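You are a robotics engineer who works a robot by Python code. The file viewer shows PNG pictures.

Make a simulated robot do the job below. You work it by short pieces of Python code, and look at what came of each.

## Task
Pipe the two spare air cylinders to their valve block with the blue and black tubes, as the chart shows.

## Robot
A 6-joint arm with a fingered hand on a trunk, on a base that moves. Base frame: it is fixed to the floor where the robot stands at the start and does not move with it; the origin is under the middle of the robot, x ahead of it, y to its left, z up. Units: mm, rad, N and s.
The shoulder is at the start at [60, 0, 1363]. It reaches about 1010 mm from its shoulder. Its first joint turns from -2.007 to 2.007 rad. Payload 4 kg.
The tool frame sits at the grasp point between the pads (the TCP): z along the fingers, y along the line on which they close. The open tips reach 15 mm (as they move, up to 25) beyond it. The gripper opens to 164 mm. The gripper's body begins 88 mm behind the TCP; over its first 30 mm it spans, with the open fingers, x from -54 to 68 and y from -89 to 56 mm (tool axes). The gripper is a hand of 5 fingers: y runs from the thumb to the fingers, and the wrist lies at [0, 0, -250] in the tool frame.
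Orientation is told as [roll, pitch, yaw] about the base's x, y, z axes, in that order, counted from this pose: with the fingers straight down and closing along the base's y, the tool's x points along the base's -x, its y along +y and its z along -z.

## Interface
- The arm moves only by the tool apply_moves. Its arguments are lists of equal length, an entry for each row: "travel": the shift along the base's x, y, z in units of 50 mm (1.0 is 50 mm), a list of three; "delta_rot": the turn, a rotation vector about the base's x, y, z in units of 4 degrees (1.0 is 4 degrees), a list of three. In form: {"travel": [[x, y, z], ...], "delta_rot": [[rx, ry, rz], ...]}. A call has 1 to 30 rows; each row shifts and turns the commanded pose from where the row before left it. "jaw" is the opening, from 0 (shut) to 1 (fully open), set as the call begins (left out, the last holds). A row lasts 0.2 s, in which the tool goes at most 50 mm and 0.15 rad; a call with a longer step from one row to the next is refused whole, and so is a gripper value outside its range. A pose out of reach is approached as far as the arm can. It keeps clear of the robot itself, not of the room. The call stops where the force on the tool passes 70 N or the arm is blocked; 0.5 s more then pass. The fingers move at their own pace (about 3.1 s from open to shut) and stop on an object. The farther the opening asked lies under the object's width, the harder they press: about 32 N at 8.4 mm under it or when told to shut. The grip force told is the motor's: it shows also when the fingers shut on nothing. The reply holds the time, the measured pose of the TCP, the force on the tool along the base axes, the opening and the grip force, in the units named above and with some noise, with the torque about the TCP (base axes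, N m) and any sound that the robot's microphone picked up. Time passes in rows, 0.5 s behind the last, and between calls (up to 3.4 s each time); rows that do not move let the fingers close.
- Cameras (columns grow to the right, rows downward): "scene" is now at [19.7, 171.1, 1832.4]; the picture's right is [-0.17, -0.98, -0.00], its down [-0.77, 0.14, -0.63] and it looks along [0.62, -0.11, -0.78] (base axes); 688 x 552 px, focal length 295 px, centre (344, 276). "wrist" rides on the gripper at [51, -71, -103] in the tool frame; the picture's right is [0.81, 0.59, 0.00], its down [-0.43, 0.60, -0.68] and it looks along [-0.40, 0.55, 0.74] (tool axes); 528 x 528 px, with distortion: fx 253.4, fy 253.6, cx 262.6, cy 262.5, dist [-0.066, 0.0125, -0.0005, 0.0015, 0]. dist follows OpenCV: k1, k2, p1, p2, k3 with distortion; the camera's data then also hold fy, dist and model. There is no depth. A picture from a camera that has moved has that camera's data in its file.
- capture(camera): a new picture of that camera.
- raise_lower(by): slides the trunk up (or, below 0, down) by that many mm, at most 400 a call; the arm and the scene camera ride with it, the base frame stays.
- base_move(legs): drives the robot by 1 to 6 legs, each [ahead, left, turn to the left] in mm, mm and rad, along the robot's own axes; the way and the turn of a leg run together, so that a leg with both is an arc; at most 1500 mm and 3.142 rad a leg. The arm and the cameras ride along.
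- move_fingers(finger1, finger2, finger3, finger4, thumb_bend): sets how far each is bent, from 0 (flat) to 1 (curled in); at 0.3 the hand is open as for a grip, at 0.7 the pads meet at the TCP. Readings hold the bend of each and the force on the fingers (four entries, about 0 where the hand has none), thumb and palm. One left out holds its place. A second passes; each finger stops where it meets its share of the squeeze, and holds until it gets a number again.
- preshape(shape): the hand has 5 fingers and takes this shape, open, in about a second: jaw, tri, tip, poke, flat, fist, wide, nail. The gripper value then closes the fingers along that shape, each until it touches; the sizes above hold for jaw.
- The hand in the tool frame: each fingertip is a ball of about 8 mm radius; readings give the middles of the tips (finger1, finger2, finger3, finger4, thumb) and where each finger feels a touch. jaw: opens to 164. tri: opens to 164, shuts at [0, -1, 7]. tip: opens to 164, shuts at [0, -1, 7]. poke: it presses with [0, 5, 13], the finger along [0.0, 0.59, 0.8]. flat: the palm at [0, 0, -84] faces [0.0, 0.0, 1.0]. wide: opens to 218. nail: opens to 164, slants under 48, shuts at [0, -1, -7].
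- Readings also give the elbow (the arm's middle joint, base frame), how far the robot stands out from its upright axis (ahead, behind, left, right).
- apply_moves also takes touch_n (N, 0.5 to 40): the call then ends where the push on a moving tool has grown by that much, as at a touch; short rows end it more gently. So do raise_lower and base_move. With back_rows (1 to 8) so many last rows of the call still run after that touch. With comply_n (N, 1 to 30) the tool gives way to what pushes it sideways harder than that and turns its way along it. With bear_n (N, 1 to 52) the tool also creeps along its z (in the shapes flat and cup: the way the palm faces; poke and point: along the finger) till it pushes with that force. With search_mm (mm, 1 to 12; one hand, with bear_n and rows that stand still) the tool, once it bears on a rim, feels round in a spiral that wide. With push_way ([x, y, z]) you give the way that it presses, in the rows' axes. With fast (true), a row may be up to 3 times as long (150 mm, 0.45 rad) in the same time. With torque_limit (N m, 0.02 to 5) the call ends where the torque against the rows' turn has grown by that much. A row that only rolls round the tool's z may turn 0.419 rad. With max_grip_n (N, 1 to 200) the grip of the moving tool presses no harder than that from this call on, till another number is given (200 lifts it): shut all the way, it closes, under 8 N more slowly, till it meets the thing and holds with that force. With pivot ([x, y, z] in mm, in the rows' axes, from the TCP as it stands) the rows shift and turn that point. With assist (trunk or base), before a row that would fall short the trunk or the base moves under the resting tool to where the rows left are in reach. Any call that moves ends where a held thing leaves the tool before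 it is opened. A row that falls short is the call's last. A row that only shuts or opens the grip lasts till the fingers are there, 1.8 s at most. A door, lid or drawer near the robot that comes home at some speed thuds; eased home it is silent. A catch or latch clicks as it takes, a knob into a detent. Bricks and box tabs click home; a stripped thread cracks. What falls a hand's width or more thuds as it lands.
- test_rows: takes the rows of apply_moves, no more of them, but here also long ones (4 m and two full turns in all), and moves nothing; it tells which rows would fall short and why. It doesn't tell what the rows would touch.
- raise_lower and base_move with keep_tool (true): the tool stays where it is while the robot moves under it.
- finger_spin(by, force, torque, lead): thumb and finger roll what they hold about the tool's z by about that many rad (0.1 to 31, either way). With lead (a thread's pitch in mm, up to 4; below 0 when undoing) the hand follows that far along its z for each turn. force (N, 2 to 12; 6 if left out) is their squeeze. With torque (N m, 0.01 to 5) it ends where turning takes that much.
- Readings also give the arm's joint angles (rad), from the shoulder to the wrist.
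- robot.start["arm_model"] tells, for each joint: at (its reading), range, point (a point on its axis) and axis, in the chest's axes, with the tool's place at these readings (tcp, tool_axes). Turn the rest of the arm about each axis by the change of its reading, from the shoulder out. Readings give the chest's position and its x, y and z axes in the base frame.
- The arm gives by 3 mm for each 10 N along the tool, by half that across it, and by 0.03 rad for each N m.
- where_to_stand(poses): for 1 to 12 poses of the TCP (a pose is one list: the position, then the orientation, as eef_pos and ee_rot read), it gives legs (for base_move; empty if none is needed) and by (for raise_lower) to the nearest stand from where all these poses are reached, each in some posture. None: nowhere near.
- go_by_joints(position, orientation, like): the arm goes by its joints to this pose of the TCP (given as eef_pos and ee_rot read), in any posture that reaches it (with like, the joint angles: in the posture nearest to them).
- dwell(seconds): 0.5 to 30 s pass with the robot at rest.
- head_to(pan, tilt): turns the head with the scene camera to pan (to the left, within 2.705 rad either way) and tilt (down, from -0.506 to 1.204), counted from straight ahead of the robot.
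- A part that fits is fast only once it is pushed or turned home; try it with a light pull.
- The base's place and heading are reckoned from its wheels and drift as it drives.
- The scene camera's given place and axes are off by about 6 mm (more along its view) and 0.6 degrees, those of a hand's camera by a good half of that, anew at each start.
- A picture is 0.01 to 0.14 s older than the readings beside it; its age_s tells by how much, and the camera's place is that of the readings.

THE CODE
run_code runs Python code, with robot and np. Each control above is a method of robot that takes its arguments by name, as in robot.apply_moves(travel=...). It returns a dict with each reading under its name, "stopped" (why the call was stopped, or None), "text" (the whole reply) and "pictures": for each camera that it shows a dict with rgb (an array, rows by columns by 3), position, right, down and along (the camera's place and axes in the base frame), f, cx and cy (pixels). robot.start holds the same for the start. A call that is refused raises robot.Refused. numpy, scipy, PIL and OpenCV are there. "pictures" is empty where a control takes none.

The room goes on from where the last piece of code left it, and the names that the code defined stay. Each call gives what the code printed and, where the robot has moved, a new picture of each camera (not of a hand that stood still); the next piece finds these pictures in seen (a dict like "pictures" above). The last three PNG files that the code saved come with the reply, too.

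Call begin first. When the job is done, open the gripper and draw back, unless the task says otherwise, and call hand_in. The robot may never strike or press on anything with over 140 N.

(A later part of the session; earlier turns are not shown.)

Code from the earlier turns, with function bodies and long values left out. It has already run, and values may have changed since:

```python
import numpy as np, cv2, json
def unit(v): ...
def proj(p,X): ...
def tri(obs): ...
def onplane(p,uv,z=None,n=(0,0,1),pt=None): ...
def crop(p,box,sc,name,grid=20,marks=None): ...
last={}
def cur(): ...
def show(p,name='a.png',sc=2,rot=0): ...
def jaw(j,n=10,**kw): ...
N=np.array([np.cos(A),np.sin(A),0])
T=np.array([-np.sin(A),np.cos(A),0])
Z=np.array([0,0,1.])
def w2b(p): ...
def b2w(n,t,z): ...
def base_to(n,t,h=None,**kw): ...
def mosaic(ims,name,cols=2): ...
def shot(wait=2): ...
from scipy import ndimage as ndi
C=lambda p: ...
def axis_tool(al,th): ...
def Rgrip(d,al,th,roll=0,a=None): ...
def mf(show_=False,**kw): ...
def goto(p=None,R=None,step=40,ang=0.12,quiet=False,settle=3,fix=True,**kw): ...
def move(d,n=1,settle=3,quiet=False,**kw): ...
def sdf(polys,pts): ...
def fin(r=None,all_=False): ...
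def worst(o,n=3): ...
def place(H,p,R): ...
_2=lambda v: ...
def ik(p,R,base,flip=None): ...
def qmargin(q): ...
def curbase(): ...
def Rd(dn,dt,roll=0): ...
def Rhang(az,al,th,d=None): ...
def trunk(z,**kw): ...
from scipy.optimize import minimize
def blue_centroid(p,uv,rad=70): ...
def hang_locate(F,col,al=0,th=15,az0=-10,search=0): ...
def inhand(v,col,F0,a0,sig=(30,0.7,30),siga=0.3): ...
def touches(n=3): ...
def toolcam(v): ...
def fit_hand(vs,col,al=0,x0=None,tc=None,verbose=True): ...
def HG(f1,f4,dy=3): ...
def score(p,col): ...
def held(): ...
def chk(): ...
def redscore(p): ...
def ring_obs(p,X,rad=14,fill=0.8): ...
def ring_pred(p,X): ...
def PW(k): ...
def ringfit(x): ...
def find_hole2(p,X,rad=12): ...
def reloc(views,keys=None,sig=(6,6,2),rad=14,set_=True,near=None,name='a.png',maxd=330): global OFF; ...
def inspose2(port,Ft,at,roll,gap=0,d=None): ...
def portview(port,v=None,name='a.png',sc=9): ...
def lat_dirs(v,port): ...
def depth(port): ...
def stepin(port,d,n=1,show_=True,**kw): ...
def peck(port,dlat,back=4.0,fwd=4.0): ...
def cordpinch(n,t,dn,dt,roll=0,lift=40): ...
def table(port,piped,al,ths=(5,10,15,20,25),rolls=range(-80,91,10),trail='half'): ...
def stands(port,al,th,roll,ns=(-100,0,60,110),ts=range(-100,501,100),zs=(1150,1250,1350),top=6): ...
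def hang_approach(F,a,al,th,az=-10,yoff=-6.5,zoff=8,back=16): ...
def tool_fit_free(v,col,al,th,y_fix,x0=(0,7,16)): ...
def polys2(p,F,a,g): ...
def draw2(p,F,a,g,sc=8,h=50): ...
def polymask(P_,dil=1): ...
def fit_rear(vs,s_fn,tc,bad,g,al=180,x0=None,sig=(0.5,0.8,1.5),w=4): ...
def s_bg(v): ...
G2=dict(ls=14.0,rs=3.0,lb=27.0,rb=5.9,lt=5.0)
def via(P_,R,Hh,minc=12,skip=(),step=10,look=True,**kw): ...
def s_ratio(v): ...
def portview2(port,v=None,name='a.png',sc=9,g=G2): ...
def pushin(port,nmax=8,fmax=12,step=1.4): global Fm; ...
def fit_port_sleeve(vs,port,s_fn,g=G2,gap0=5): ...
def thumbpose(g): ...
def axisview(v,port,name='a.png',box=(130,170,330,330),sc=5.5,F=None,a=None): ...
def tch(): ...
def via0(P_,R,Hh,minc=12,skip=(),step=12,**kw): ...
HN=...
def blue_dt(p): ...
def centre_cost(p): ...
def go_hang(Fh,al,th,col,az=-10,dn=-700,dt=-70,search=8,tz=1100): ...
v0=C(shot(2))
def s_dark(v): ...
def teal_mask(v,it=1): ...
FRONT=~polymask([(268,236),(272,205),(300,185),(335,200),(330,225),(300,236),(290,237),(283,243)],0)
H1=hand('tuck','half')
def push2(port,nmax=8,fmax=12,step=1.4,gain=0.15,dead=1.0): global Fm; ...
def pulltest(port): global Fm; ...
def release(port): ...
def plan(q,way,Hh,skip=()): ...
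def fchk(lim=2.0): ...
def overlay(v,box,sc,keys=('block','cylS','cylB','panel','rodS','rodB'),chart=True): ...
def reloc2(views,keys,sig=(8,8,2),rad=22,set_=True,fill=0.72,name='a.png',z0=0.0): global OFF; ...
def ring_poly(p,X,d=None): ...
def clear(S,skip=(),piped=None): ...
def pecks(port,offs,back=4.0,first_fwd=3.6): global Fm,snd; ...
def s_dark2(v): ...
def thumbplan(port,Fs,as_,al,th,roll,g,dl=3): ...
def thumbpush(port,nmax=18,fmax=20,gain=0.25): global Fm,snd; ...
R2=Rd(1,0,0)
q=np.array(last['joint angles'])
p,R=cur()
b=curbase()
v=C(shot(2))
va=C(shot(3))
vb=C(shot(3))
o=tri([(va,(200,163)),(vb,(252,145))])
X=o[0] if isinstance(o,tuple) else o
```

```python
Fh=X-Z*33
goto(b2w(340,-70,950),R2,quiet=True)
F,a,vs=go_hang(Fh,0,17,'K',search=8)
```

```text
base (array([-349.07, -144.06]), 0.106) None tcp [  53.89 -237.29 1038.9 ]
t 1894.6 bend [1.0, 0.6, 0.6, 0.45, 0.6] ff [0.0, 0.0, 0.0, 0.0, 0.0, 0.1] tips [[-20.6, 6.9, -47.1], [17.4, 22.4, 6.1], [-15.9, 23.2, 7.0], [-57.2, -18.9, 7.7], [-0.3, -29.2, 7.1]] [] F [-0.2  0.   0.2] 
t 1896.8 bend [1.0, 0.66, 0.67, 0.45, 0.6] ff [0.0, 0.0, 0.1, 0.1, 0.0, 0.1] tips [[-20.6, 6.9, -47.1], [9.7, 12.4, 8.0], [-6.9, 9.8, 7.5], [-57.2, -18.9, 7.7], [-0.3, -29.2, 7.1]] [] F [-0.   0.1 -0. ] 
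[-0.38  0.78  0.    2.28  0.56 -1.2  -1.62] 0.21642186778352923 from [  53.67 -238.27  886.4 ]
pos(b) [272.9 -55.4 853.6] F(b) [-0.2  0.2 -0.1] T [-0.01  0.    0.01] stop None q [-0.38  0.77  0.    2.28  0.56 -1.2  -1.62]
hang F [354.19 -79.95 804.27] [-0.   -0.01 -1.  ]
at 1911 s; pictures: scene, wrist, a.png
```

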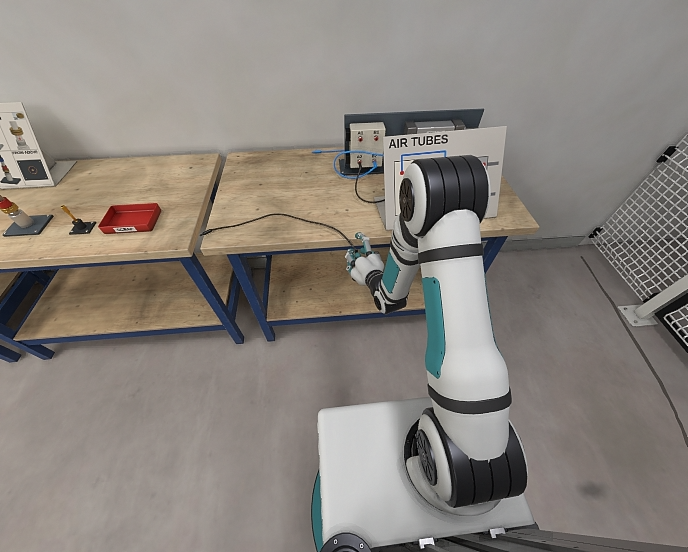

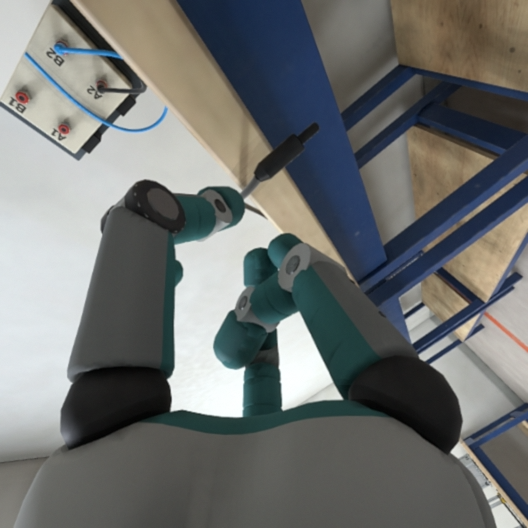

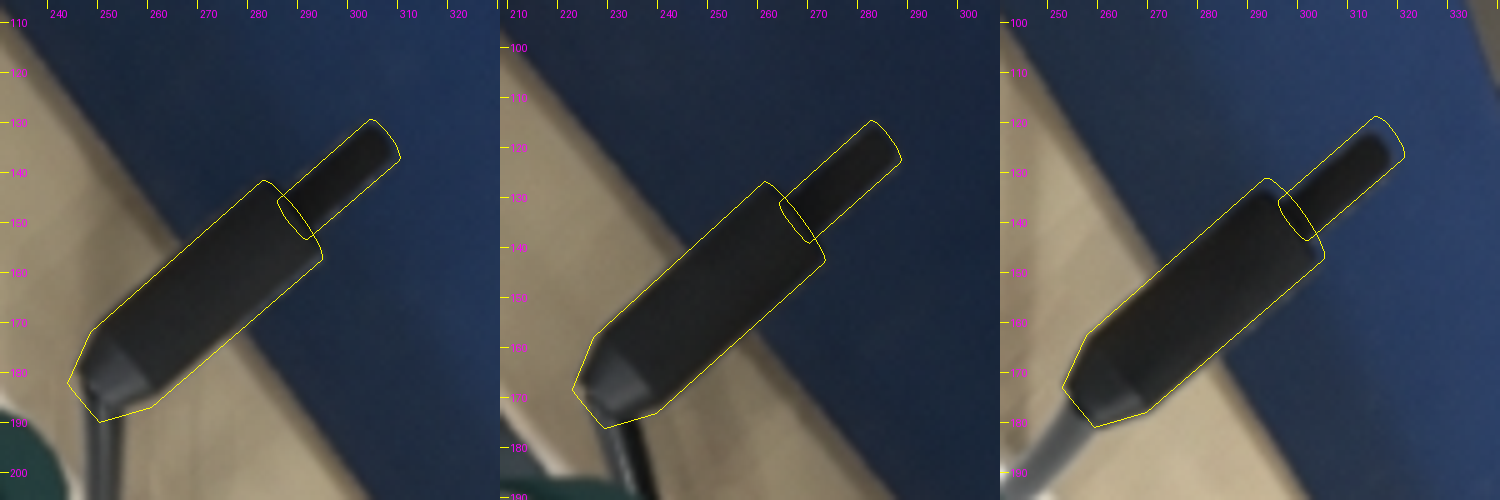

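```python
def s_neutral(v):
    im=ndi.gaussian_filter(v['rgb'].astype(float),(0.5,0.5,0));r,g,b=im[...,0],im[...,1],im[...,2]
    return np.clip(1-(b-r-3)/14,0,1)*np.clip((95-r)/35,0,1)
def fitw(vs,F0,s_fn,g=G2,rad=45):
    data=[]
    for p in vs:
        yy,xx=np.mgrid[0:528,0:528];uv=proj(p,F0+Z*10);m=(np.hypot(xx-uv[0],yy-uv[1])<rad)&~(teal_mask(p)&(p['rgb'][...,1]>45))
        data.append((p,np.c_[xx[m],yy[m]].astype(float),s_fn(p)[m]))
    def un(x): return F0+x[:3],unit(-Z+N*x[3]+T*x[4])
    def cost(x):
        F,a=un(x);c=0
        for p,pts,s in data:
            m=1/(1+np.exp(np.clip(sdf(polys2(p,F,a,g),pts)/0.4,-30,30)));c+=(m*(1-2*s)).sum()
        return c+4*((x[3]/0.05)**2+(x[4]/0.05)**2)
    x=np.zeros(5)
    for it in range(2): x=minimize(cost,x,method='Nelder-Mead',options=dict(initial_simplex=np.vstack([x,x+np.diag([3,3,3,.05,.05])]),xatol=0.02,fatol=0.05)).x
    return un(x)
F2,a2=fitw(vs,F,s_neutral);print(w2b(F2),w2b(a2),w2b(F))
def gam(v,g=0.55): 
    w=dict(v);w['rgb']=(255*(v['rgb']/255.)**g).astype(np.uint8);return w
mosaic([draw2(gam(v),F2,a2,G2,5,50) for v in vs],'a.png',3)
```

```text
[354.49 -79.96 804.71] [ 0.   -0.01 -1.  ] [354.19 -79.95 804.27]
at 1911 s; pictures: a.png
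```

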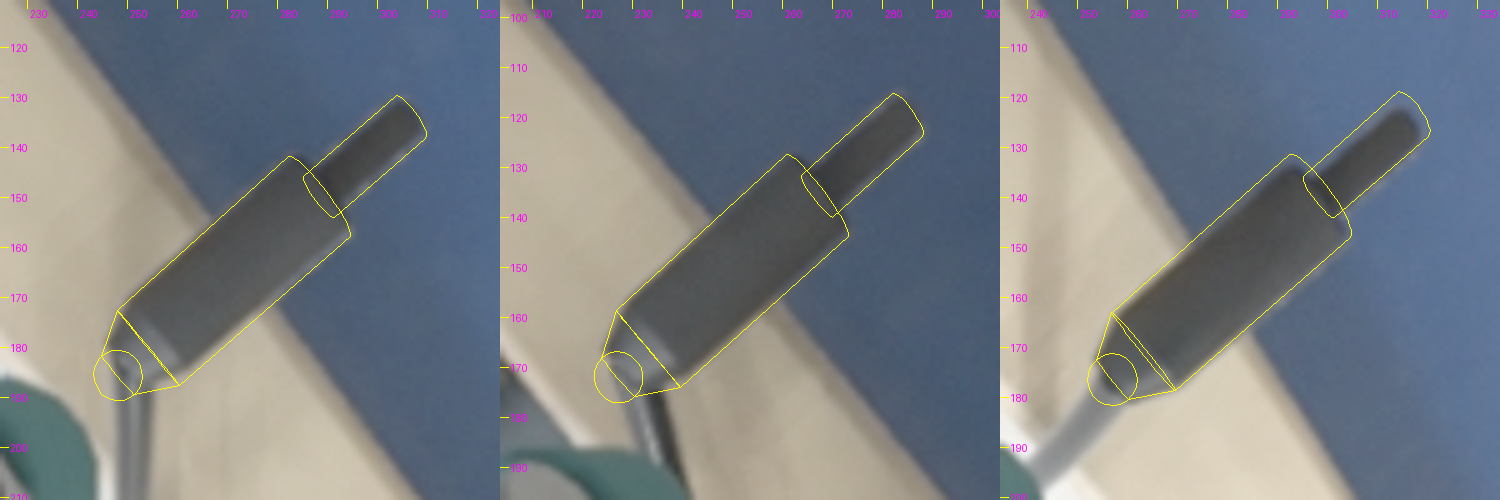

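```python
F,a=F2,a2
v,R,tgt=hang_approach(F,a,0,17,yoff=-4.8,zoff=8,back=17)
print(tool_fit_free(v,'K',0,17,-4.8)[2])
bx_=(215,195,335,295)
mosaic([crop(gam(v),bx_,6,None,10),crop(gam(v0),bx_,6,None,10)],'a.png',2);fin()
```

```text
t 1913.2 bend [1.0, 0.68, 0.69, 0.45, 0.6] ff [0.0, 0.1, 0.0, 0.0, 0.0, 0.1] tips [[6.8, 9.2, 6.3], [-7.1, 7.8, 7.5], [-0.3, -29.2, 7.1]] [] F [ 0.2  0.1 -0.3] 
[11.82 -0.3  17.03]
t 1921.2 bend [1.0, 0.68, 0.69, 0.45, 0.6] ff [0.0, 0.0, 0.0, 0.0, 0.1, 0.0] tips [[6.8, 9.2, 6.3], [-7.1, 7.8, 7.5], [-0.3, -29.2, 7.1]] [] F [-0.2  0.3  0. ]
at 1921 s; pictures: scene, wrist, a.png
```

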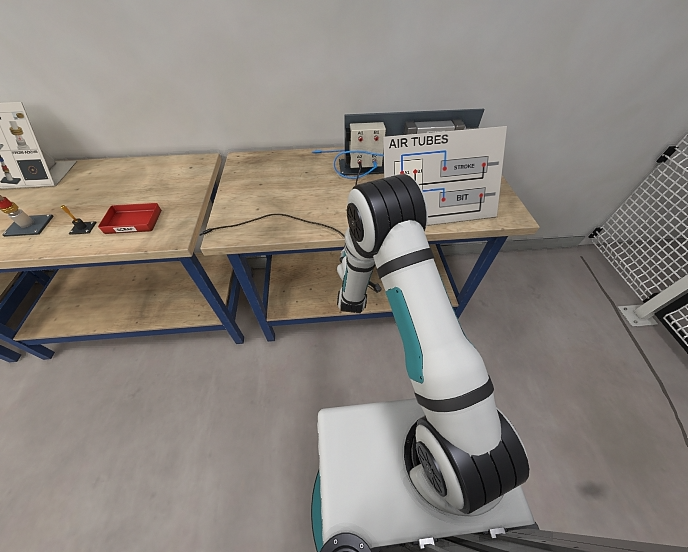

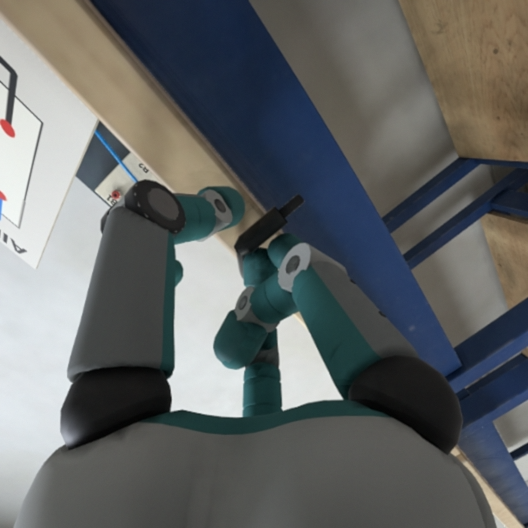

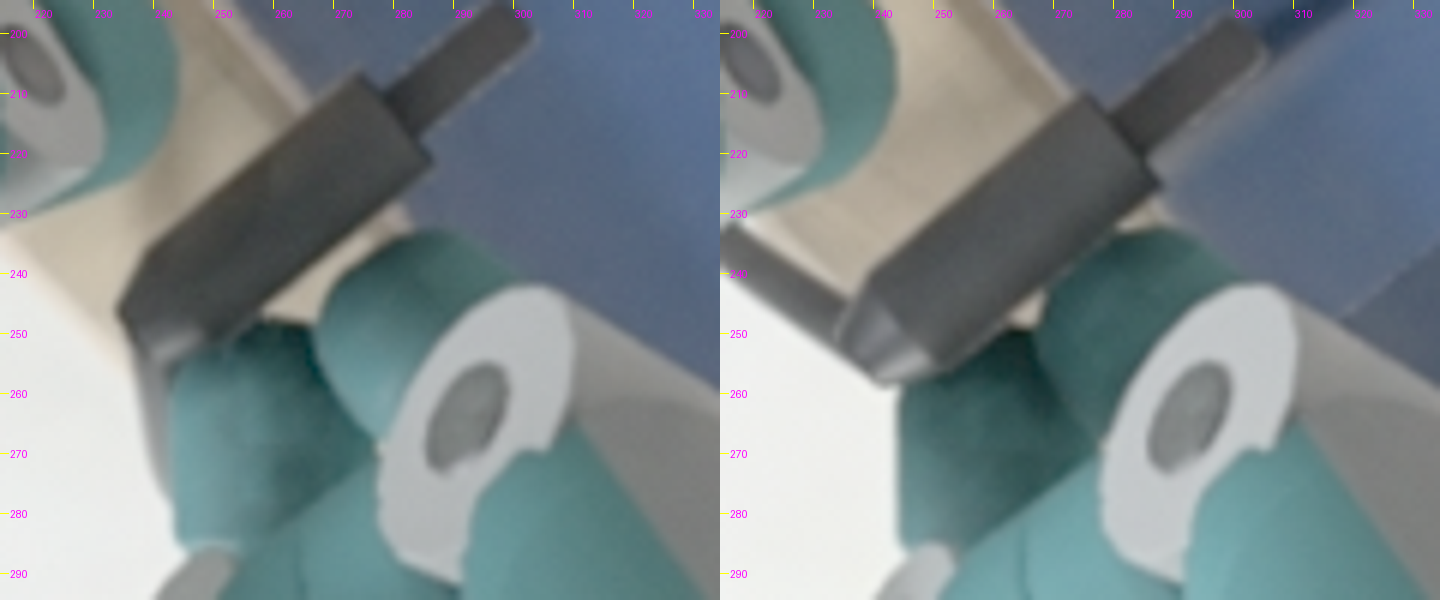

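```python
b_=unit(R[:,2]*[1,1,0])
goto(tgt-b_*45+R[:,1]*3,R,step=8,quiet=True)
vA=C(shot(3))
print(curbase())
for az in (15,25,35):
    Ra=Rhang(az,0,17);tg=F-a*17-Ra@np.array([0,-4.8,8])
    for db in (0,-150,-250):
        b=np.array(curbase());b[1]+=db
        print(az,db,[(x.round(2),round(float(qmargin(x)),2)) for x in ik(tg,Ra,b) if x[5]<0])
    print(worst(clear(place(H1,tg,Ra))))
show(gam(vA),'a.png',2)
```

```text
(np.float64(-347.47188765315906), np.float64(-140.61599230084178), -0.007000000000000006, np.float64(1102.6))
15 0 [(array([-0.01,  0.91,  0.  ,  2.08, -0.27, -1.12, -1.53]), 0.29)]
15 -150 [(array([-0.37,  0.93,  0.  ,  2.  ,  0.11, -1.06, -1.59]), 0.36)]
15 -250 [(array([-0.57,  0.97,  0.  ,  1.86,  0.34, -0.98, -1.68]), 0.44)]
[('table', 26.6), ('chart1', 104.7), ('cb1', 104.7)]
25 0 [(array([ 0.09,  0.92,  0.  ,  2.03, -0.57, -1.11, -1.46]), 0.3)]
25 -150 [(array([-0.27,  0.93,  0.  ,  1.99, -0.19, -1.06, -1.53]), 0.36)]
25 -250 [(array([-0.48,  0.96,  0.  ,  1.88,  0.04, -0.98, -1.58]), 0.44)]
[('table', 25.9), ('chart1', 93.5), ('cb1', 93.5)]
35 0 [(array([ 0.17,  0.94,  0.  ,  1.95, -0.86, -1.11, -1.38]), 0.31)]
35 -150 [(array([-0.17,  0.94,  0.  ,  1.96, -0.49, -1.05, -1.45]), 0.36)]
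35 -250 [(array([-0.38,  0.97,  0.  ,  1.87, -0.27, -0.98, -1.49]), 0.43)]
[('table', 25.7), ('chart1', 82.3), ('chart2', 82.3)]
at 1925 s; pictures: scene, wrist, a.png
```

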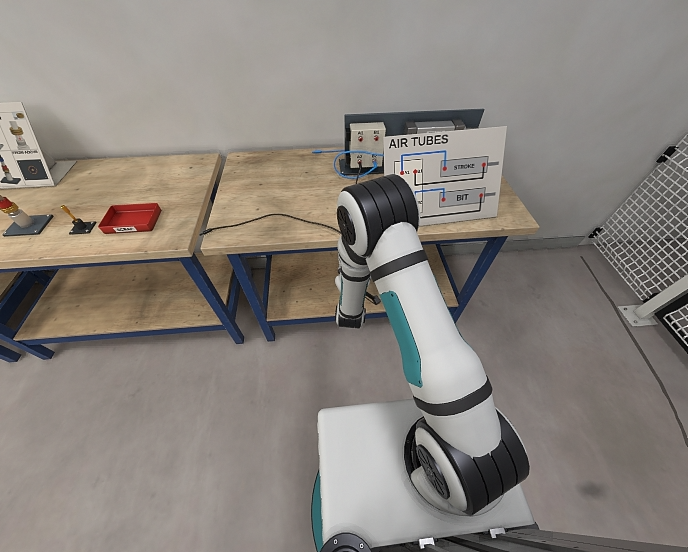

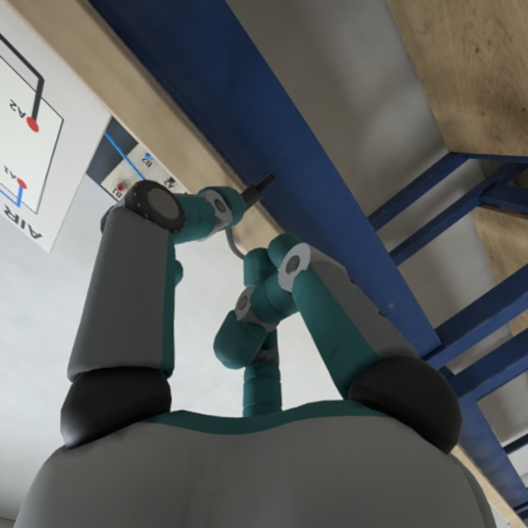

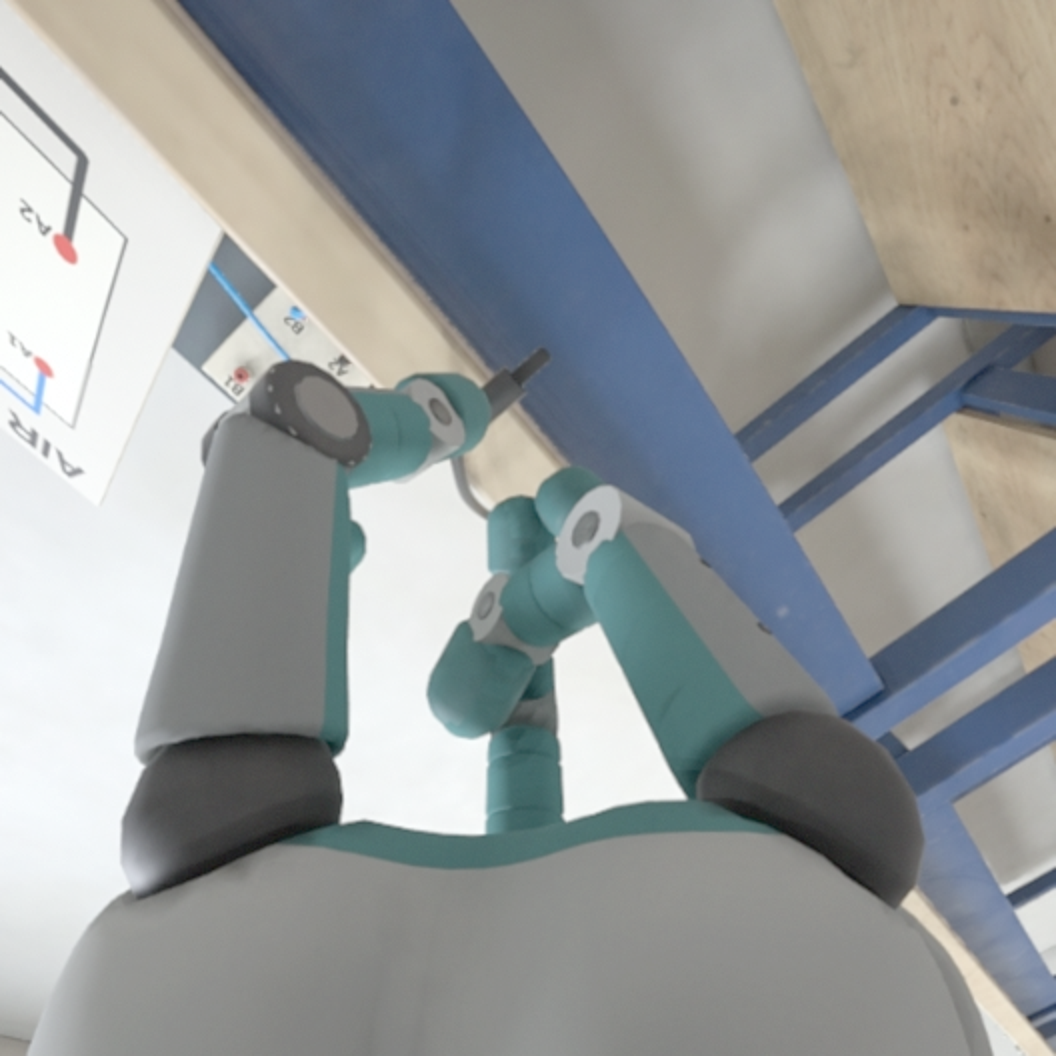

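```python
F1,a1,vs=hang_locate(F,'K',0,17,az0=30)
F2,a2=fitw(vs,F1,s_neutral);print(w2b(F2),w2b(a2))
m1=[draw2(gam(v),F2,a2,G2,4,50) for v in vs]
F,a=F2,a2
v,R,tgt=hang_approach(F,a,0,17,az=35,yoff=-4.8,zoff=8,back=17)
print(tool_fit_free(v,'K',0,17,-4.8)[2])
mosaic(m1,'b.png',3)
mosaic([crop(gam(v),bx_,6,None,10),crop(gam(v0),bx_,6,None,10)],'a.png',2);fin()
```

```text
hang F [357.68 -79.62 804.09] [-0.01 -0.   -1.  ]
[357.85 -79.41 804.48] [-0.02 -0.01 -1.  ]
t 1936.6 bend [1.0, 0.68, 0.69, 0.45, 0.6] ff [0.0, 0.1, 0.1, 0.1, 0.0, 0.1] tips [[6.8, 9.2, 6.3], [-7.1, 7.8, 7.5], [-0.3, -29.2, 7.1]] [] F [-0.1  0.1  0.3] 
[ 8.31 -1.54 16.33]
t 1943.2 bend [1.0, 0.68, 0.69, 0.45, 0.6] ff [0.1, 0.0, 0.0, 0.1, 0.0, 0.1] tips [[6.8, 9.2, 6.3], [-7.1, 7.8, 7.5], [-0.3, -29.2, 7.1]] [] F [ 0.3 -0.  -0.1]
at 1943 s; pictures: scene, wrist, b.png, a.png
```

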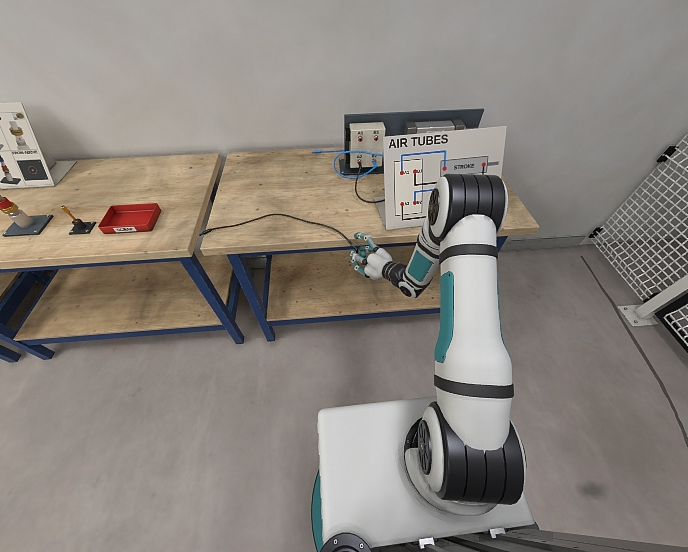

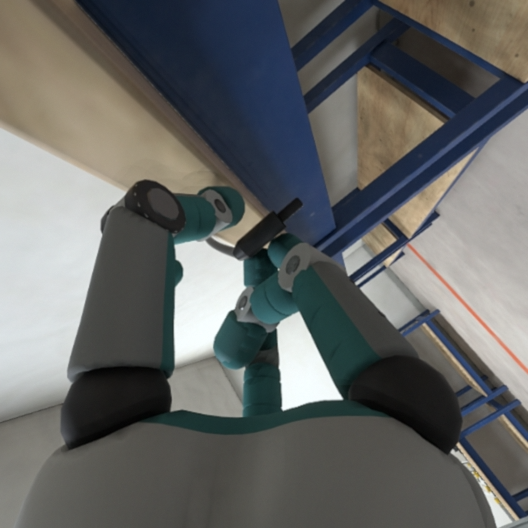

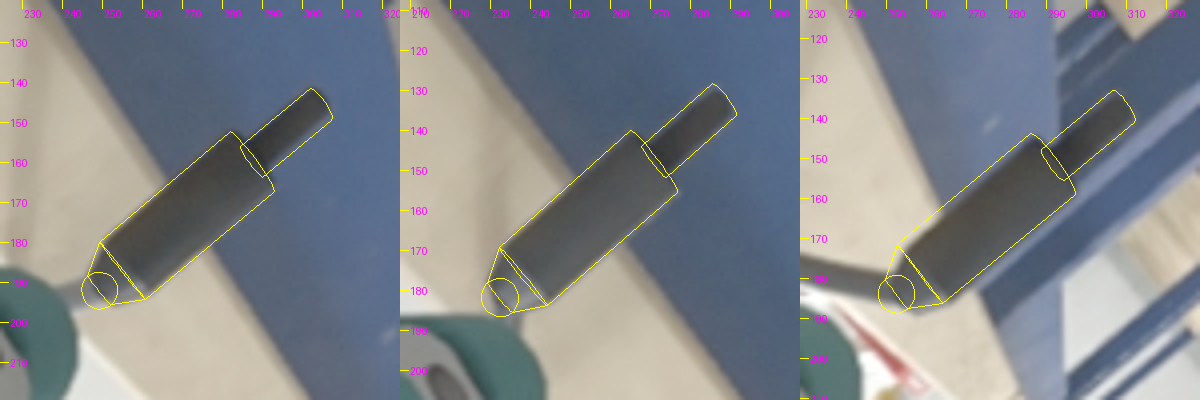

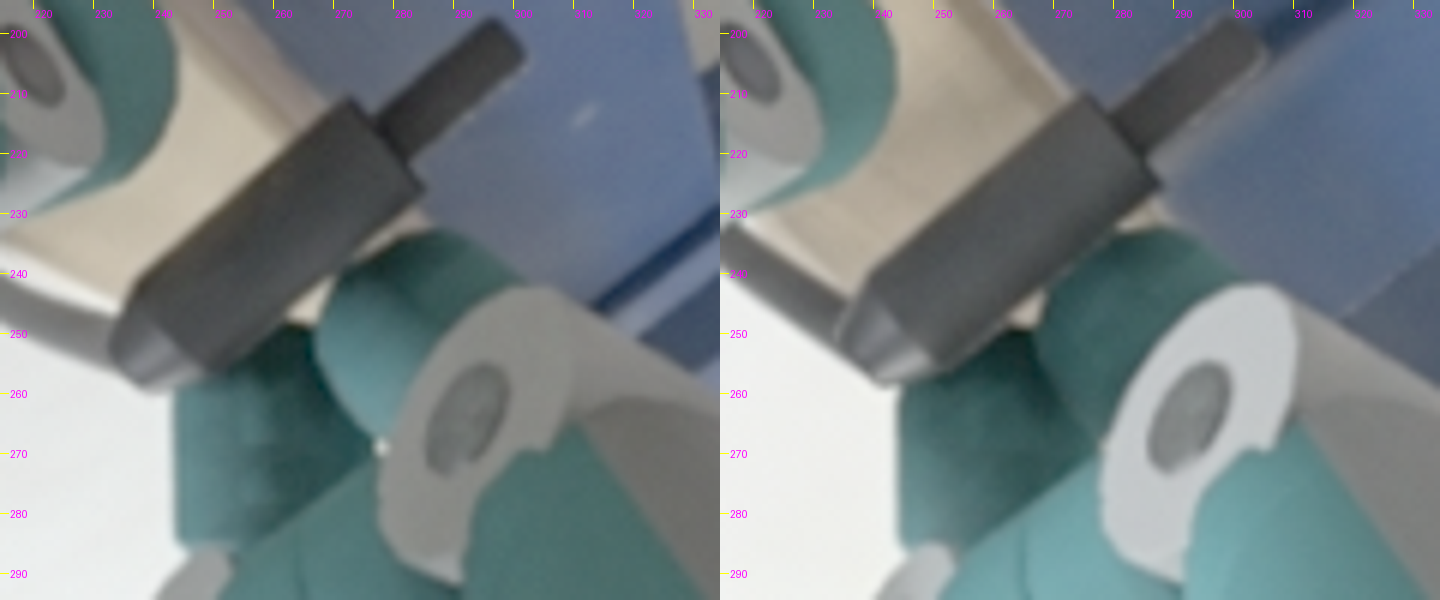

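```python
b_=unit(R[:,2]*[1,1,0])
move(b_*0.8+Z*0.8,1,quiet=True);v=C(shot(2));print(tool_fit_free(v,'K',0,17,-4.8)[2])
for i in range(3): mf(thumb_bend=0.70);fin()
v2=C(shot(1))
mosaic([crop(gam(v),bx_,6,None,10),crop(gam(v2),bx_,6,None,10)],'a.png',2)
```

```text
[ 6.24 -1.06 17.46]
t 1945.9 bend [1.0, 0.66, 0.66, 0.45, 0.7] ff [0.0, 6.7, 4.9, 0.0, 10.2, 0.0] tips [[6.7, 13.6, 9.1], [-7.3, 12.9, 8.7], [0.7, -8.3, 8.2]] ['touch: [-, [5.8, 8.6, 8.2], [-4.8, 8.8, 7.5], -, [0.3, -3.8, 7.6]]'] F [ 0.   0.1 -0.1] 
t 1947.1 bend [1.0, 0.66, 0.66, 0.45, 0.7] ff [0.0, 8.9, 7.7, 0.0, 16.2, 0.0] tips [[7.9, 12.3, 9.2], [-5.4, 11.5, 8.5], [0.3, -8.6, 6.8]] ['touch: [-, [7.2, 7.0, 7.8], [-4.9, 7.7, 5.6], -, [0.7, -4.2, 6.4]]'] F [ 0.1 -0.2  0.1] 
t 1948.0 bend [1.0, 0.66, 0.66, 0.45, 0.7] ff [0.0, 8.8, 7.7, 0.0, 16.1, 0.1] tips [[7.9, 12.3, 9.2], [-5.4, 11.5, 8.5], [0.3, -8.6, 6.8]] ['touch: [-, [6.9, 7.2, 7.6], [-4.6, 8.3, 5.3], -, [0.9, -4.3, 5.9]]'] F [ 0.  -0.1  0.1]
at 1948 s; pictures: scene, wrist, a.png
```

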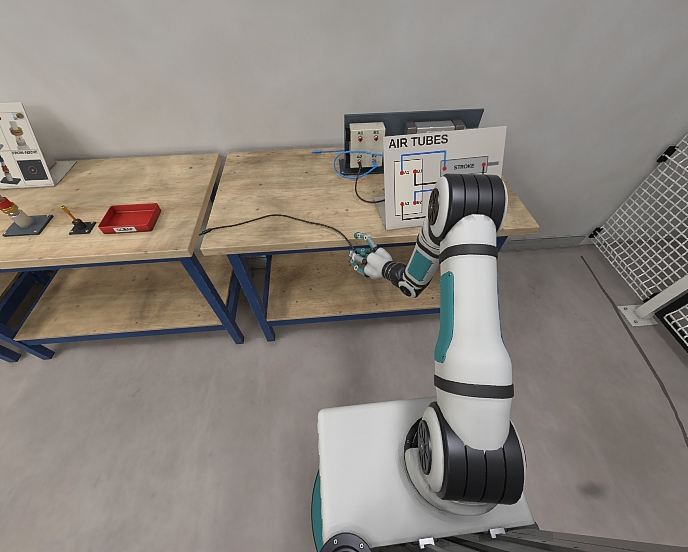

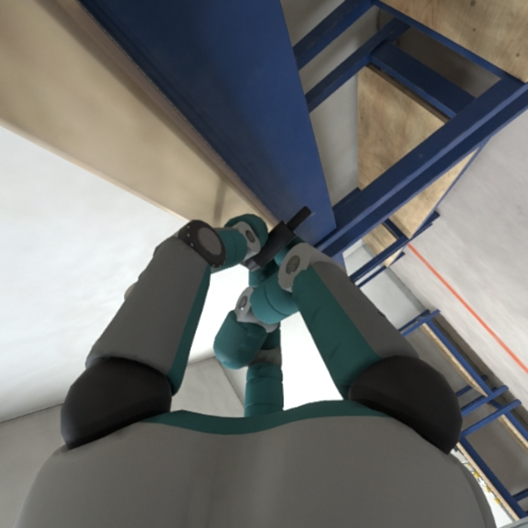

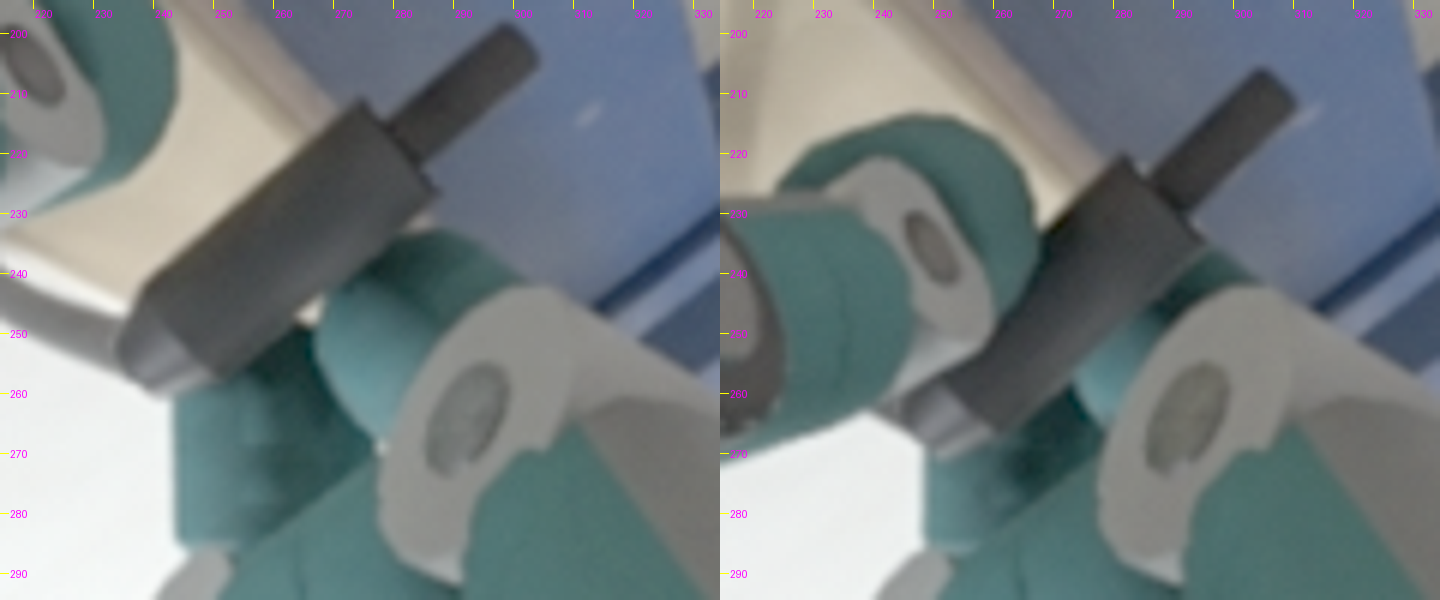

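```python
move(Z*160,16,quiet=True);fchk()
tc=touches(8);print(tc)
vs=[C(shot(1)) for i in range(3)]
Ft,at,xh=fit_rear(vs,s_dark,tc,FRONT|teal_mask(vs[0]),G2,al=0,x0=[2.5,7,0,17,16],sig=(0.4,0.8,1.0))
draw2(toolcam(vs[0]),Ft,at,G2,8,50).save('a.png');fin()
```

```text
[[ 7.12  7.07  8.  ]
 [-5.1   8.28  6.13]
 [ 1.25 -4.06  5.92]]
prior [ 1.8  6.5 -5.6] fit y,z,al,th,s [ 2.6  4.3 -6.7 15.1 18. ] -1135.4
t 1957.1 bend [1.0, 0.66, 0.66, 0.45, 0.7] ff [0.0, 8.8, 7.5, 0.0, 16.0, 0.1] tips [[7.9, 12.3, 9.2], [-5.4, 11.5, 8.5], [0.3, -8.6, 6.8]] ['touch: [-, [7.3, 7.5, 7.2], [-5.3, 8.1, 5.7], -, [1.1, -4.0, 6.3]]'] F [-0.4 -0.1 -0.3]
at 1957 s; pictures: scene, wrist, a.png
```

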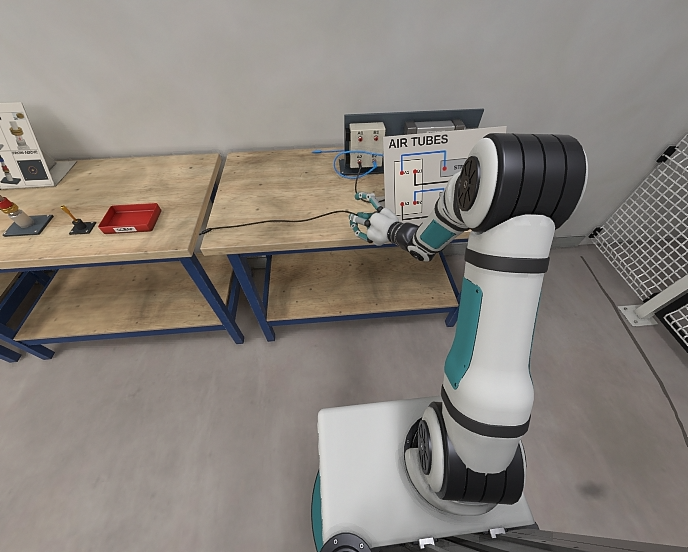

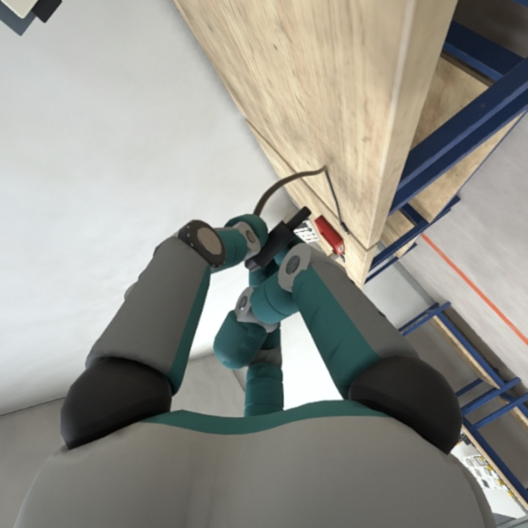

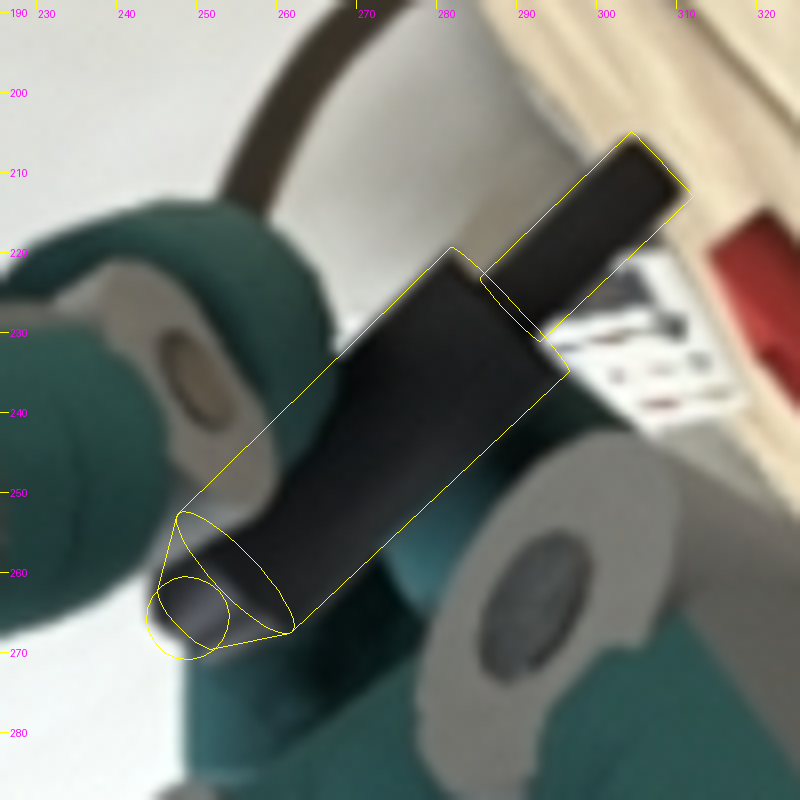

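```python
Ft=np.array([0,2.3,6.0])+axis_tool(-5,16)*17.5;at=axis_tool(-5,16)
OFF=np.array([-14.,-8,0])
BJ=b2w(430,400,853)
q=np.array(last['joint angles']);p,R=cur();b0=curbase()
Rh=Rhang(-25,0,17)
pI,RI=inspose2('B1',Ft,at,28,gap=22);R80=Rgrip(N,0,0,75,a=at);R50=Rgrip(N,0,0,50,a=at)
b1=(b0[0],b0[1],0,1250);b2=(-200,0,0,1300);b3=(-100,0,0,1330)
way=[(p,R,b0),(b2w(440,40,1050),Rh,b0),(b2w(440,40,1050),Rh,b1),(b2w(520,40,1080),Rh,b1),(b2w(520,40,1080),Rh,b2),(b2w(600,30,1080),R80,b2),(b2w(600,30,1080),R80,b3),(b2w(660,0,1080),R50,b3),(b2w(680,-100,1080),RI,b3),(b2w(680,-190,1060),RI,b3),(pI,RI,b3)]
plan(q,way,H1,skip=('B1',));print(w2b(pI))
```

```text
[ 440.   40. 1050.] (np.float64(-347.77209581489956), np.float64(-141.48770042838473), -0.007000000000000006, np.float64(1101.6)) tether 410  q [-0.51  0.67  0.    1.6   1.39 -0.9  -2.48] margin 0.43 jump 0.19 [('table', 124.5), ('chart2', 126.3), ('chart1', 142.8)]
[ 440.   40. 1050.] (np.float64(-347.77209581489956), np.float64(-141.48770042838473), 0, 1250) tether 410  q [-0.5   0.95  0.    1.54  1.23 -0.96 -2.2 ] margin 0.45 jump 0.02 [('table', 177.3), ('chart2', 204.0), ('cb2', 279.9)]
[ 520.   40. 1080.] (np.float64(-347.77209581489956), np.float64(-141.48770042838473), 0, 1250) tether 435  q [-0.45  1.06  0.    1.24  1.33 -0.86 -2.44] margin 0.45 jump 0.02 [('table', 177.3), ('chart2', 187.0), ('block', 242.7)]
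[ 520.   40. 1080.] (-200, 0, 0, 1300) tether 435  q [-0.31  0.81  0.    1.96  0.87 -1.01 -1.87] margin 0.4 jump 0.06 [('chart2', 187.0), ('table', 192.5), ('block', 242.7)]
[ 600.   30. 1080.] (-200, 0, 0, 1300) tether 466  q [-0.37  1.41  0.    0.7   1.83 -1.51 -0.87] margin -0.1 jump 0.13 [('table', 130.7), ('chart2', 166.7), ('sol1', 177.5)]
[ 600.   30. 1080.] (-100, 0, 0, 1330) tether 466  q [-0.43  1.18  0.    1.27  1.84 -1.47 -0.53] margin -0.1 jump 0.06 [('table', 176.6), ('sol1', 177.5), ('block', 180.2)]
[ 660.    0. 1080.] (-100, 0, 0, 1330) tether 514  q [-0.28  1.06  0.    1.22  2.07 -1.11 -0.69] margin -0.05 jump 0.02 [('sol1', 112.1), ('block', 115.4), ('panel', 138.1)]
[ 680. -100. 1080.] (-100, 0, 0, 1330) tether 603  q [-0.02  0.94  0.    1.29  2.41 -0.75 -1.03] margin 0.31 jump 0.04 [('block', 54.6), ('A1', 61.1), ('sol1', 64.1)]
[ 680. -190. 1060.] (-100, 0, 0, 1330) tether 673  q [ 0.12  0.99  0.    1.26  2.41 -0.67 -1.14] margin 0.45 jump 0.01 [('A1', 45.8), ('block', 48.3), ('chart2', 52.2)]
[ 690. -194. 1026.] (-100, 0, 0, 1330) tether 670  q [ 0.12  1.08  0.    1.18  2.4  -0.66 -1.12] margin 0.45 jump 0.01 [('A1', 34.3), ('block', 34.7), ('sol1', 47.7)]
[ 689.54 -193.54 1025.57]
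at 1957 s; pictures: none, as the robot has not moved
```

```python
for b2,b3 in (((-150,100,0,1300),(-100,0,0,1330)),((-100,60,0,1330),(-100,-50,0,1360))):
    print()
    way=[(p,R,b0),(b2w(440,40,1050),Rh,b0),(b2w(440,40,1050),Rh,b1),(b2w(560,40,1080),Rh,b1),(b2w(560,40,1080),Rh,b2),(b2w(640,-10,1080),RI,b2),(b2w(640,-10,1080),RI,b3),(b2w(680,-100,1080),RI,b3),(b2w(680,-190,1060),RI,b3),(pI,RI,b3)]
    plan(q,way,H1,skip=('B1',))
```

```text
[ 440.   40. 1050.] (np.float64(-347.77209581489956), np.float64(-141.48770042838473), -0.007000000000000006, np.float64(1101.6)) tether 410  q [-0.51  0.67  0.    1.6   1.39 -0.9  -2.48] margin 0.43 jump 0.19 [('table', 124.5), ('chart2', 126.3), ('chart1', 142.8)]
[ 440.   40. 1050.] (np.float64(-347.77209581489956), np.float64(-141.48770042838473), 0, 1250) tether 410  q [-0.5   0.95  0.    1.54  1.23 -0.96 -2.2 ] margin 0.45 jump 0.02 [('table', 177.3), ('chart2', 204.0), ('cb2', 279.9)]
[ 560.   40. 1080.] (np.float64(-347.77209581489956), np.float64(-141.48770042838473), 0, 1250) tether 445  q [-0.42  1.16  0.    1.02  1.4  -0.82 -2.57] margin 0.43 jump 0.05 [('table', 177.3), ('chart2', 184.2), ('block', 210.4)]
[ 560.   40. 1080.] (-150, 100, 0, 1300) tether 445  q [-0.09  0.77  0.    2.05  0.61 -1.01 -1.76] margin 0.4 jump 0.11 [('chart2', 184.2), ('table', 192.3), ('block', 210.4)]
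[ 640.  -10. 1080.] (-150, 100, 0, 1300) tether 514  q [-0.    0.92  0.    1.24  2.46 -0.8  -1.11] margin 0.4 jump 0.13 [('sol1', 119.0), ('block', 120.3), ('A1', 137.7)]
[ 640.  -10. 1080.] (-100, 0, 0, 1330) tether 514  q [-0.17  0.86  0.    1.44  2.37 -0.78 -0.84] margin 0.4 jump 0.02 [('sol1', 119.0), ('block', 120.3), ('A1', 137.7)]
[ 680. -100. 1080.] (-100, 0, 0, 1330) tether 603  q [-0.02  0.94  0.    1.29  2.41 -0.75 -1.03] margin 0.45 jump 0.01 [('block', 54.6), ('A1', 61.1), ('sol1', 64.1)]
[ 680. -190. 1060.] (-100, 0, 0, 1330) tether 673  q [ 0.12  0.99  0.    1.26  2.41 -0.67 -1.14] margin 0.45 jump 0.01 [('A1', 45.8), ('block', 48.3), ('chart2', 52.2)]
[ 690. -194. 1026.] (-100, 0, 0, 1330) tether 670  q [ 0.12  1.08  0.    1.18  2.4  -0.66 -1.12] margin 0.45 jump 0.01 [('A1', 34.3), ('block', 34.7), ('sol1', 47.7)]

[ 440.   40. 1050.] (np.float64(-347.77209581489956), np.float64(-141.48770042838473), -0.007000000000000006, np.float64(1101.6)) tether 410  q [-0.51  0.67  0.    1.6   1.39 -0.9  -2.48] margin 0.43 jump 0.19 [('table', 124.5), ('chart2', 126.3), ('chart1', 142.8)]
[ 440.   40. 1050.] (np.float64(-347.77209581489956), np.float64(-141.48770042838473), 0, 1250) tether 410  q [-0.5   0.95  0.    1.54  1.23 -0.96 -2.2 ] margin 0.45 jump 0.02 [('table', 177.3), ('chart2', 204.0), ('cb2', 279.9)]
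[ 560.   40. 1080.] (np.float64(-347.77209581489956), np.float64(-141.48770042838473), 0, 1250) tether 445  q [-0.42  1.16  0.    1.02  1.4  -0.82 -2.57] margin 0.43 jump 0.05 [('table', 177.3), ('chart2', 184.2), ('block', 210.4)]
[ 560.   40. 1080.] (-100, 60, 0, 1330) tether 445  q [-0.21  0.81  0.    2.15  0.69 -1.13 -1.69] margin 0.28 jump 0.12 [('chart2', 184.2), ('table', 192.3), ('block', 210.4)]
[ 640.  -10. 1080.] (-100, 60, 0, 1330) tether 514  q [-0.07  0.84  0.    1.47  2.35 -0.72 -0.9 ] margin 0.28 jump 0.12 [('sol1', 119.0), ('block', 120.3), ('A1', 137.7)]
[ 640.  -10. 1080.] (-100, -50, 0, 1360) tether 514  q [-0.24  0.94  0.    1.38  2.37 -0.81 -0.76] margin 0.49 jump 0.01 [('sol1', 119.0), ('block', 120.3), ('A1', 137.7)]
[ 680. -100. 1080.] (-100, -50, 0, 1360) tether 603  q [-0.1   1.    0.    1.26  2.39 -0.77 -0.94] margin 0.47 jump 0.01 [('block', 54.6), ('A1', 61.1), ('sol1', 64.1)]
[ 680. -190. 1060.] (-100, -50, 0, 1360) tether 673  q [ 0.04  1.03  0.    1.26  2.36 -0.68 -1.02] margin 0.47 jump 0.01 [('A1', 45.8), ('block', 48.3), ('chart2', 52.2)]
[ 690. -194. 1026.] (-100, -50, 0, 1360) tether 670  q [ 0.05  1.12  0.    1.18  2.35 -0.67 -1.01] margin 0.5 jump 0.01 [('A1', 34.3), ('block', 34.7), ('sol1', 47.7)]
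at 1957 s; pictures: none, as the robot has not moved
```

```python
via(b2w(440,40,1050),Rh,H1,step=15,look=False)
trunk(1250,keep_tool=True);fchk()
via(b2w(560,40,1080),Rh,H1,step=15,look=False)
base_to(-150,100,keep_tool=True);fchk();trunk(1300,keep_tool=True);fchk()
via(b2w(560,60,1140),Rhang(0,0,17),H1,step=15,look=False)
tc=touches(6);print(tc)
vs=[C(shot(1)) for i in range(3)]
Ft,at,xh=fit_rear(vs,s_dark,tc,FRONT|teal_mask(vs[0]),G2,al=0,x0=[2.5,6,-5,16,17],sig=(0.4,0.8,1.0))
draw2(toolcam(vs[0]),Ft,at,G2,8,50).save('a.png');fin()
```

```text
q [-0.51  0.67  0.    1.6   1.39 -0.9  -2.48] margin 0.43 jump 0.19 [('table', 124.5), ('chart2', 126.3), ('chart1', 142.8)]
  q [-0.43  1.16  0.    1.03  1.4  -0.82 -2.57] margin 0.43 jump 0.04 [('table', 177.0), ('chart2', 184.2), ('block', 210.4)]
base (array([-152.8 ,  102.68]), 0.105) None tcp [ 557.01   43.07 1080.7 ]
  q [ 0.1   0.58  0.    2.17 -0.13 -0.88 -1.52] margin 0.4 jump 0.05 [('chart2', 179.1), ('table', 191.4), ('block', 214.4)]
[[ 8.17  5.7   7.22]
 [-4.13  8.15  3.9 ]
 [ 0.98 -3.93  5.15]]
prior [  1.5   5.4 -11.3] fit y,z,al,th,s [  2.6   2.5 -11.4  12.3  18.2] -1156.7
t 1982.5 bend [1.0, 0.66, 0.68, 0.45, 0.7] ff [0.1, 8.1, 7.0, 0.0, 14.7, 0.0] tips [[8.8, 10.7, 7.7], [-5.2, 9.9, 8.1], [1.0, -8.4, 6.6]] ['touch: [-, [8.6, 6.0, 7.4], [-3.9, 8.8, 4.1], -, [0.6, -4.8, 4.6]]'] F [ 0.4  0.1 -0.3]
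at 1983 s; pictures: scene, wrist, a.png
```

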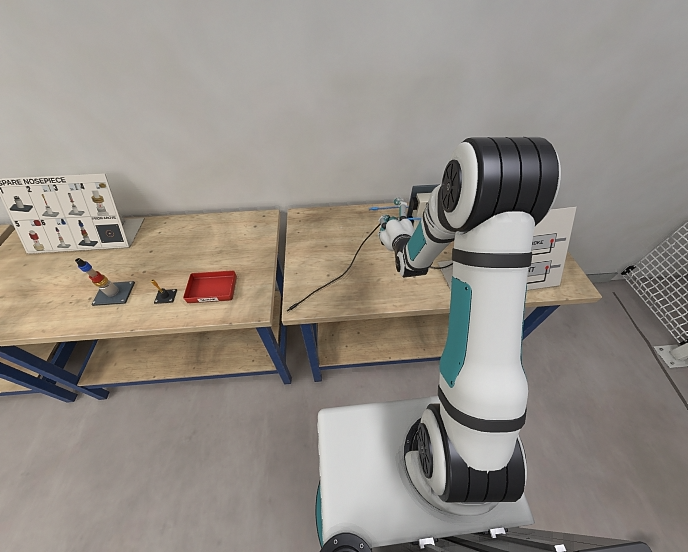

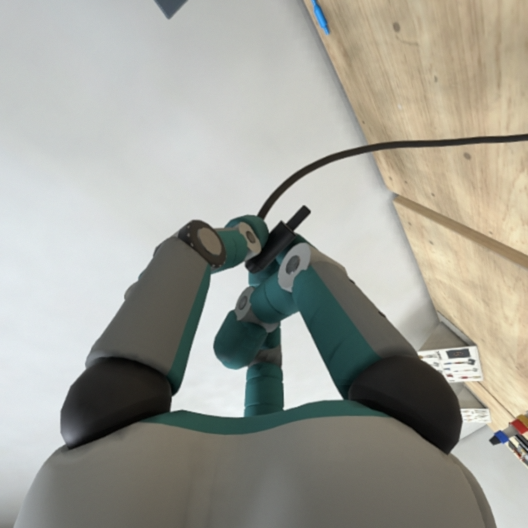

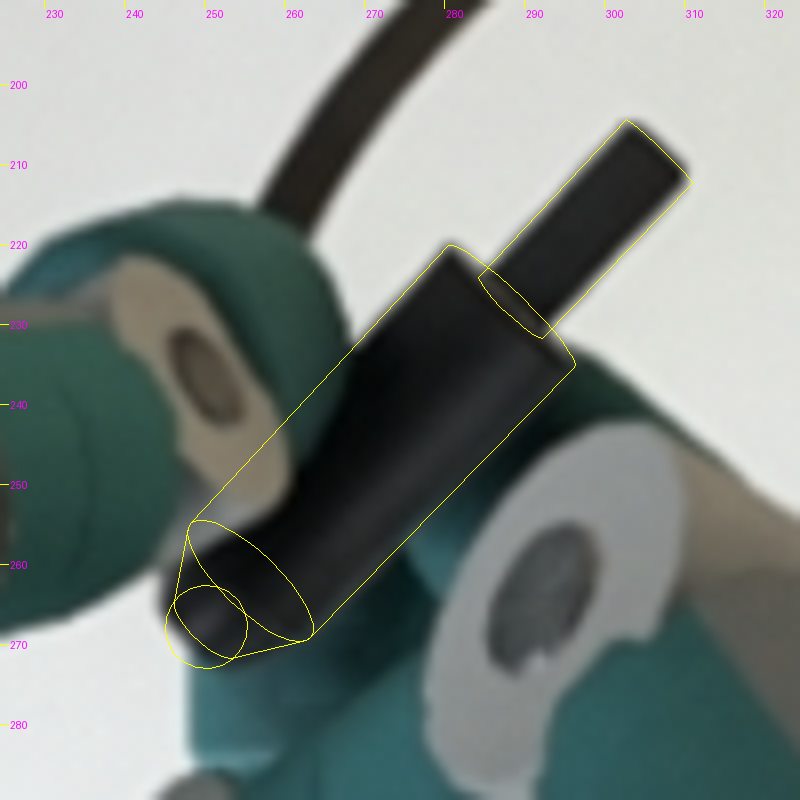

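```python
via(b2w(560,60,1000),Rhang(0,0,17),H1,step=20,look=False);fin()
for i in range(3):
    print(touches(4).round(1).tolist(),last['finger forces'],last['fingertips'][1:3])
vv=C(shot(1));draw2(toolcam(vv),Ft,at,G2,8,50).save('a.png')
```

```text
q [ 0.09  0.97  0.    2.01 -0.11 -1.11 -1.55] margin 0.3 jump 0.03 [('table', 112.3), ('chart2', 157.8), ('cb2', 197.9)]
t 1985.7 bend [1.0, 0.66, 0.68, 0.45, 0.7] ff [0.1, 8.1, 6.1, 0.0, 13.8, 0.0] tips [[8.8, 10.7, 7.7], [-5.2, 9.9, 8.1], [1.0, -8.4, 6.6]] ['touch: [-, [9.1, 5.8, 7.7], [-5.3, 7.8, 3.2], -, [1.4, -4.0, 5.9]]'] F [-0.3 -0.3 -0.2] 
[[9.1, 5.8, 7.0], [-5.1, 7.9, 3.9], [0.8, -3.8, 5.0]] [0.0, 8.1, 6.1, 0.1, 13.7, 0.1] [[8.8, 10.7, 7.7], [-5.2, 9.9, 8.1]]
[[8.8, 6.1, 7.4], [-4.6, 8.1, 4.2], [1.0, -4.4, 5.2]] [0.0, 8.2, 6.1, 0.0, 13.8, 0.1] [[8.8, 10.7, 7.7], [-5.2, 9.9, 8.1]]
[[9.0, 6.2, 6.9], [-4.9, 7.8, 4.1], [0.9, -3.8, 5.2]] [0.1, 8.2, 6.1, 0.1, 13.7, 0.1] [[8.8, 10.7, 7.7], [-5.2, 9.9, 8.1]]
at 1992 s; pictures: scene, wrist, a.png
```

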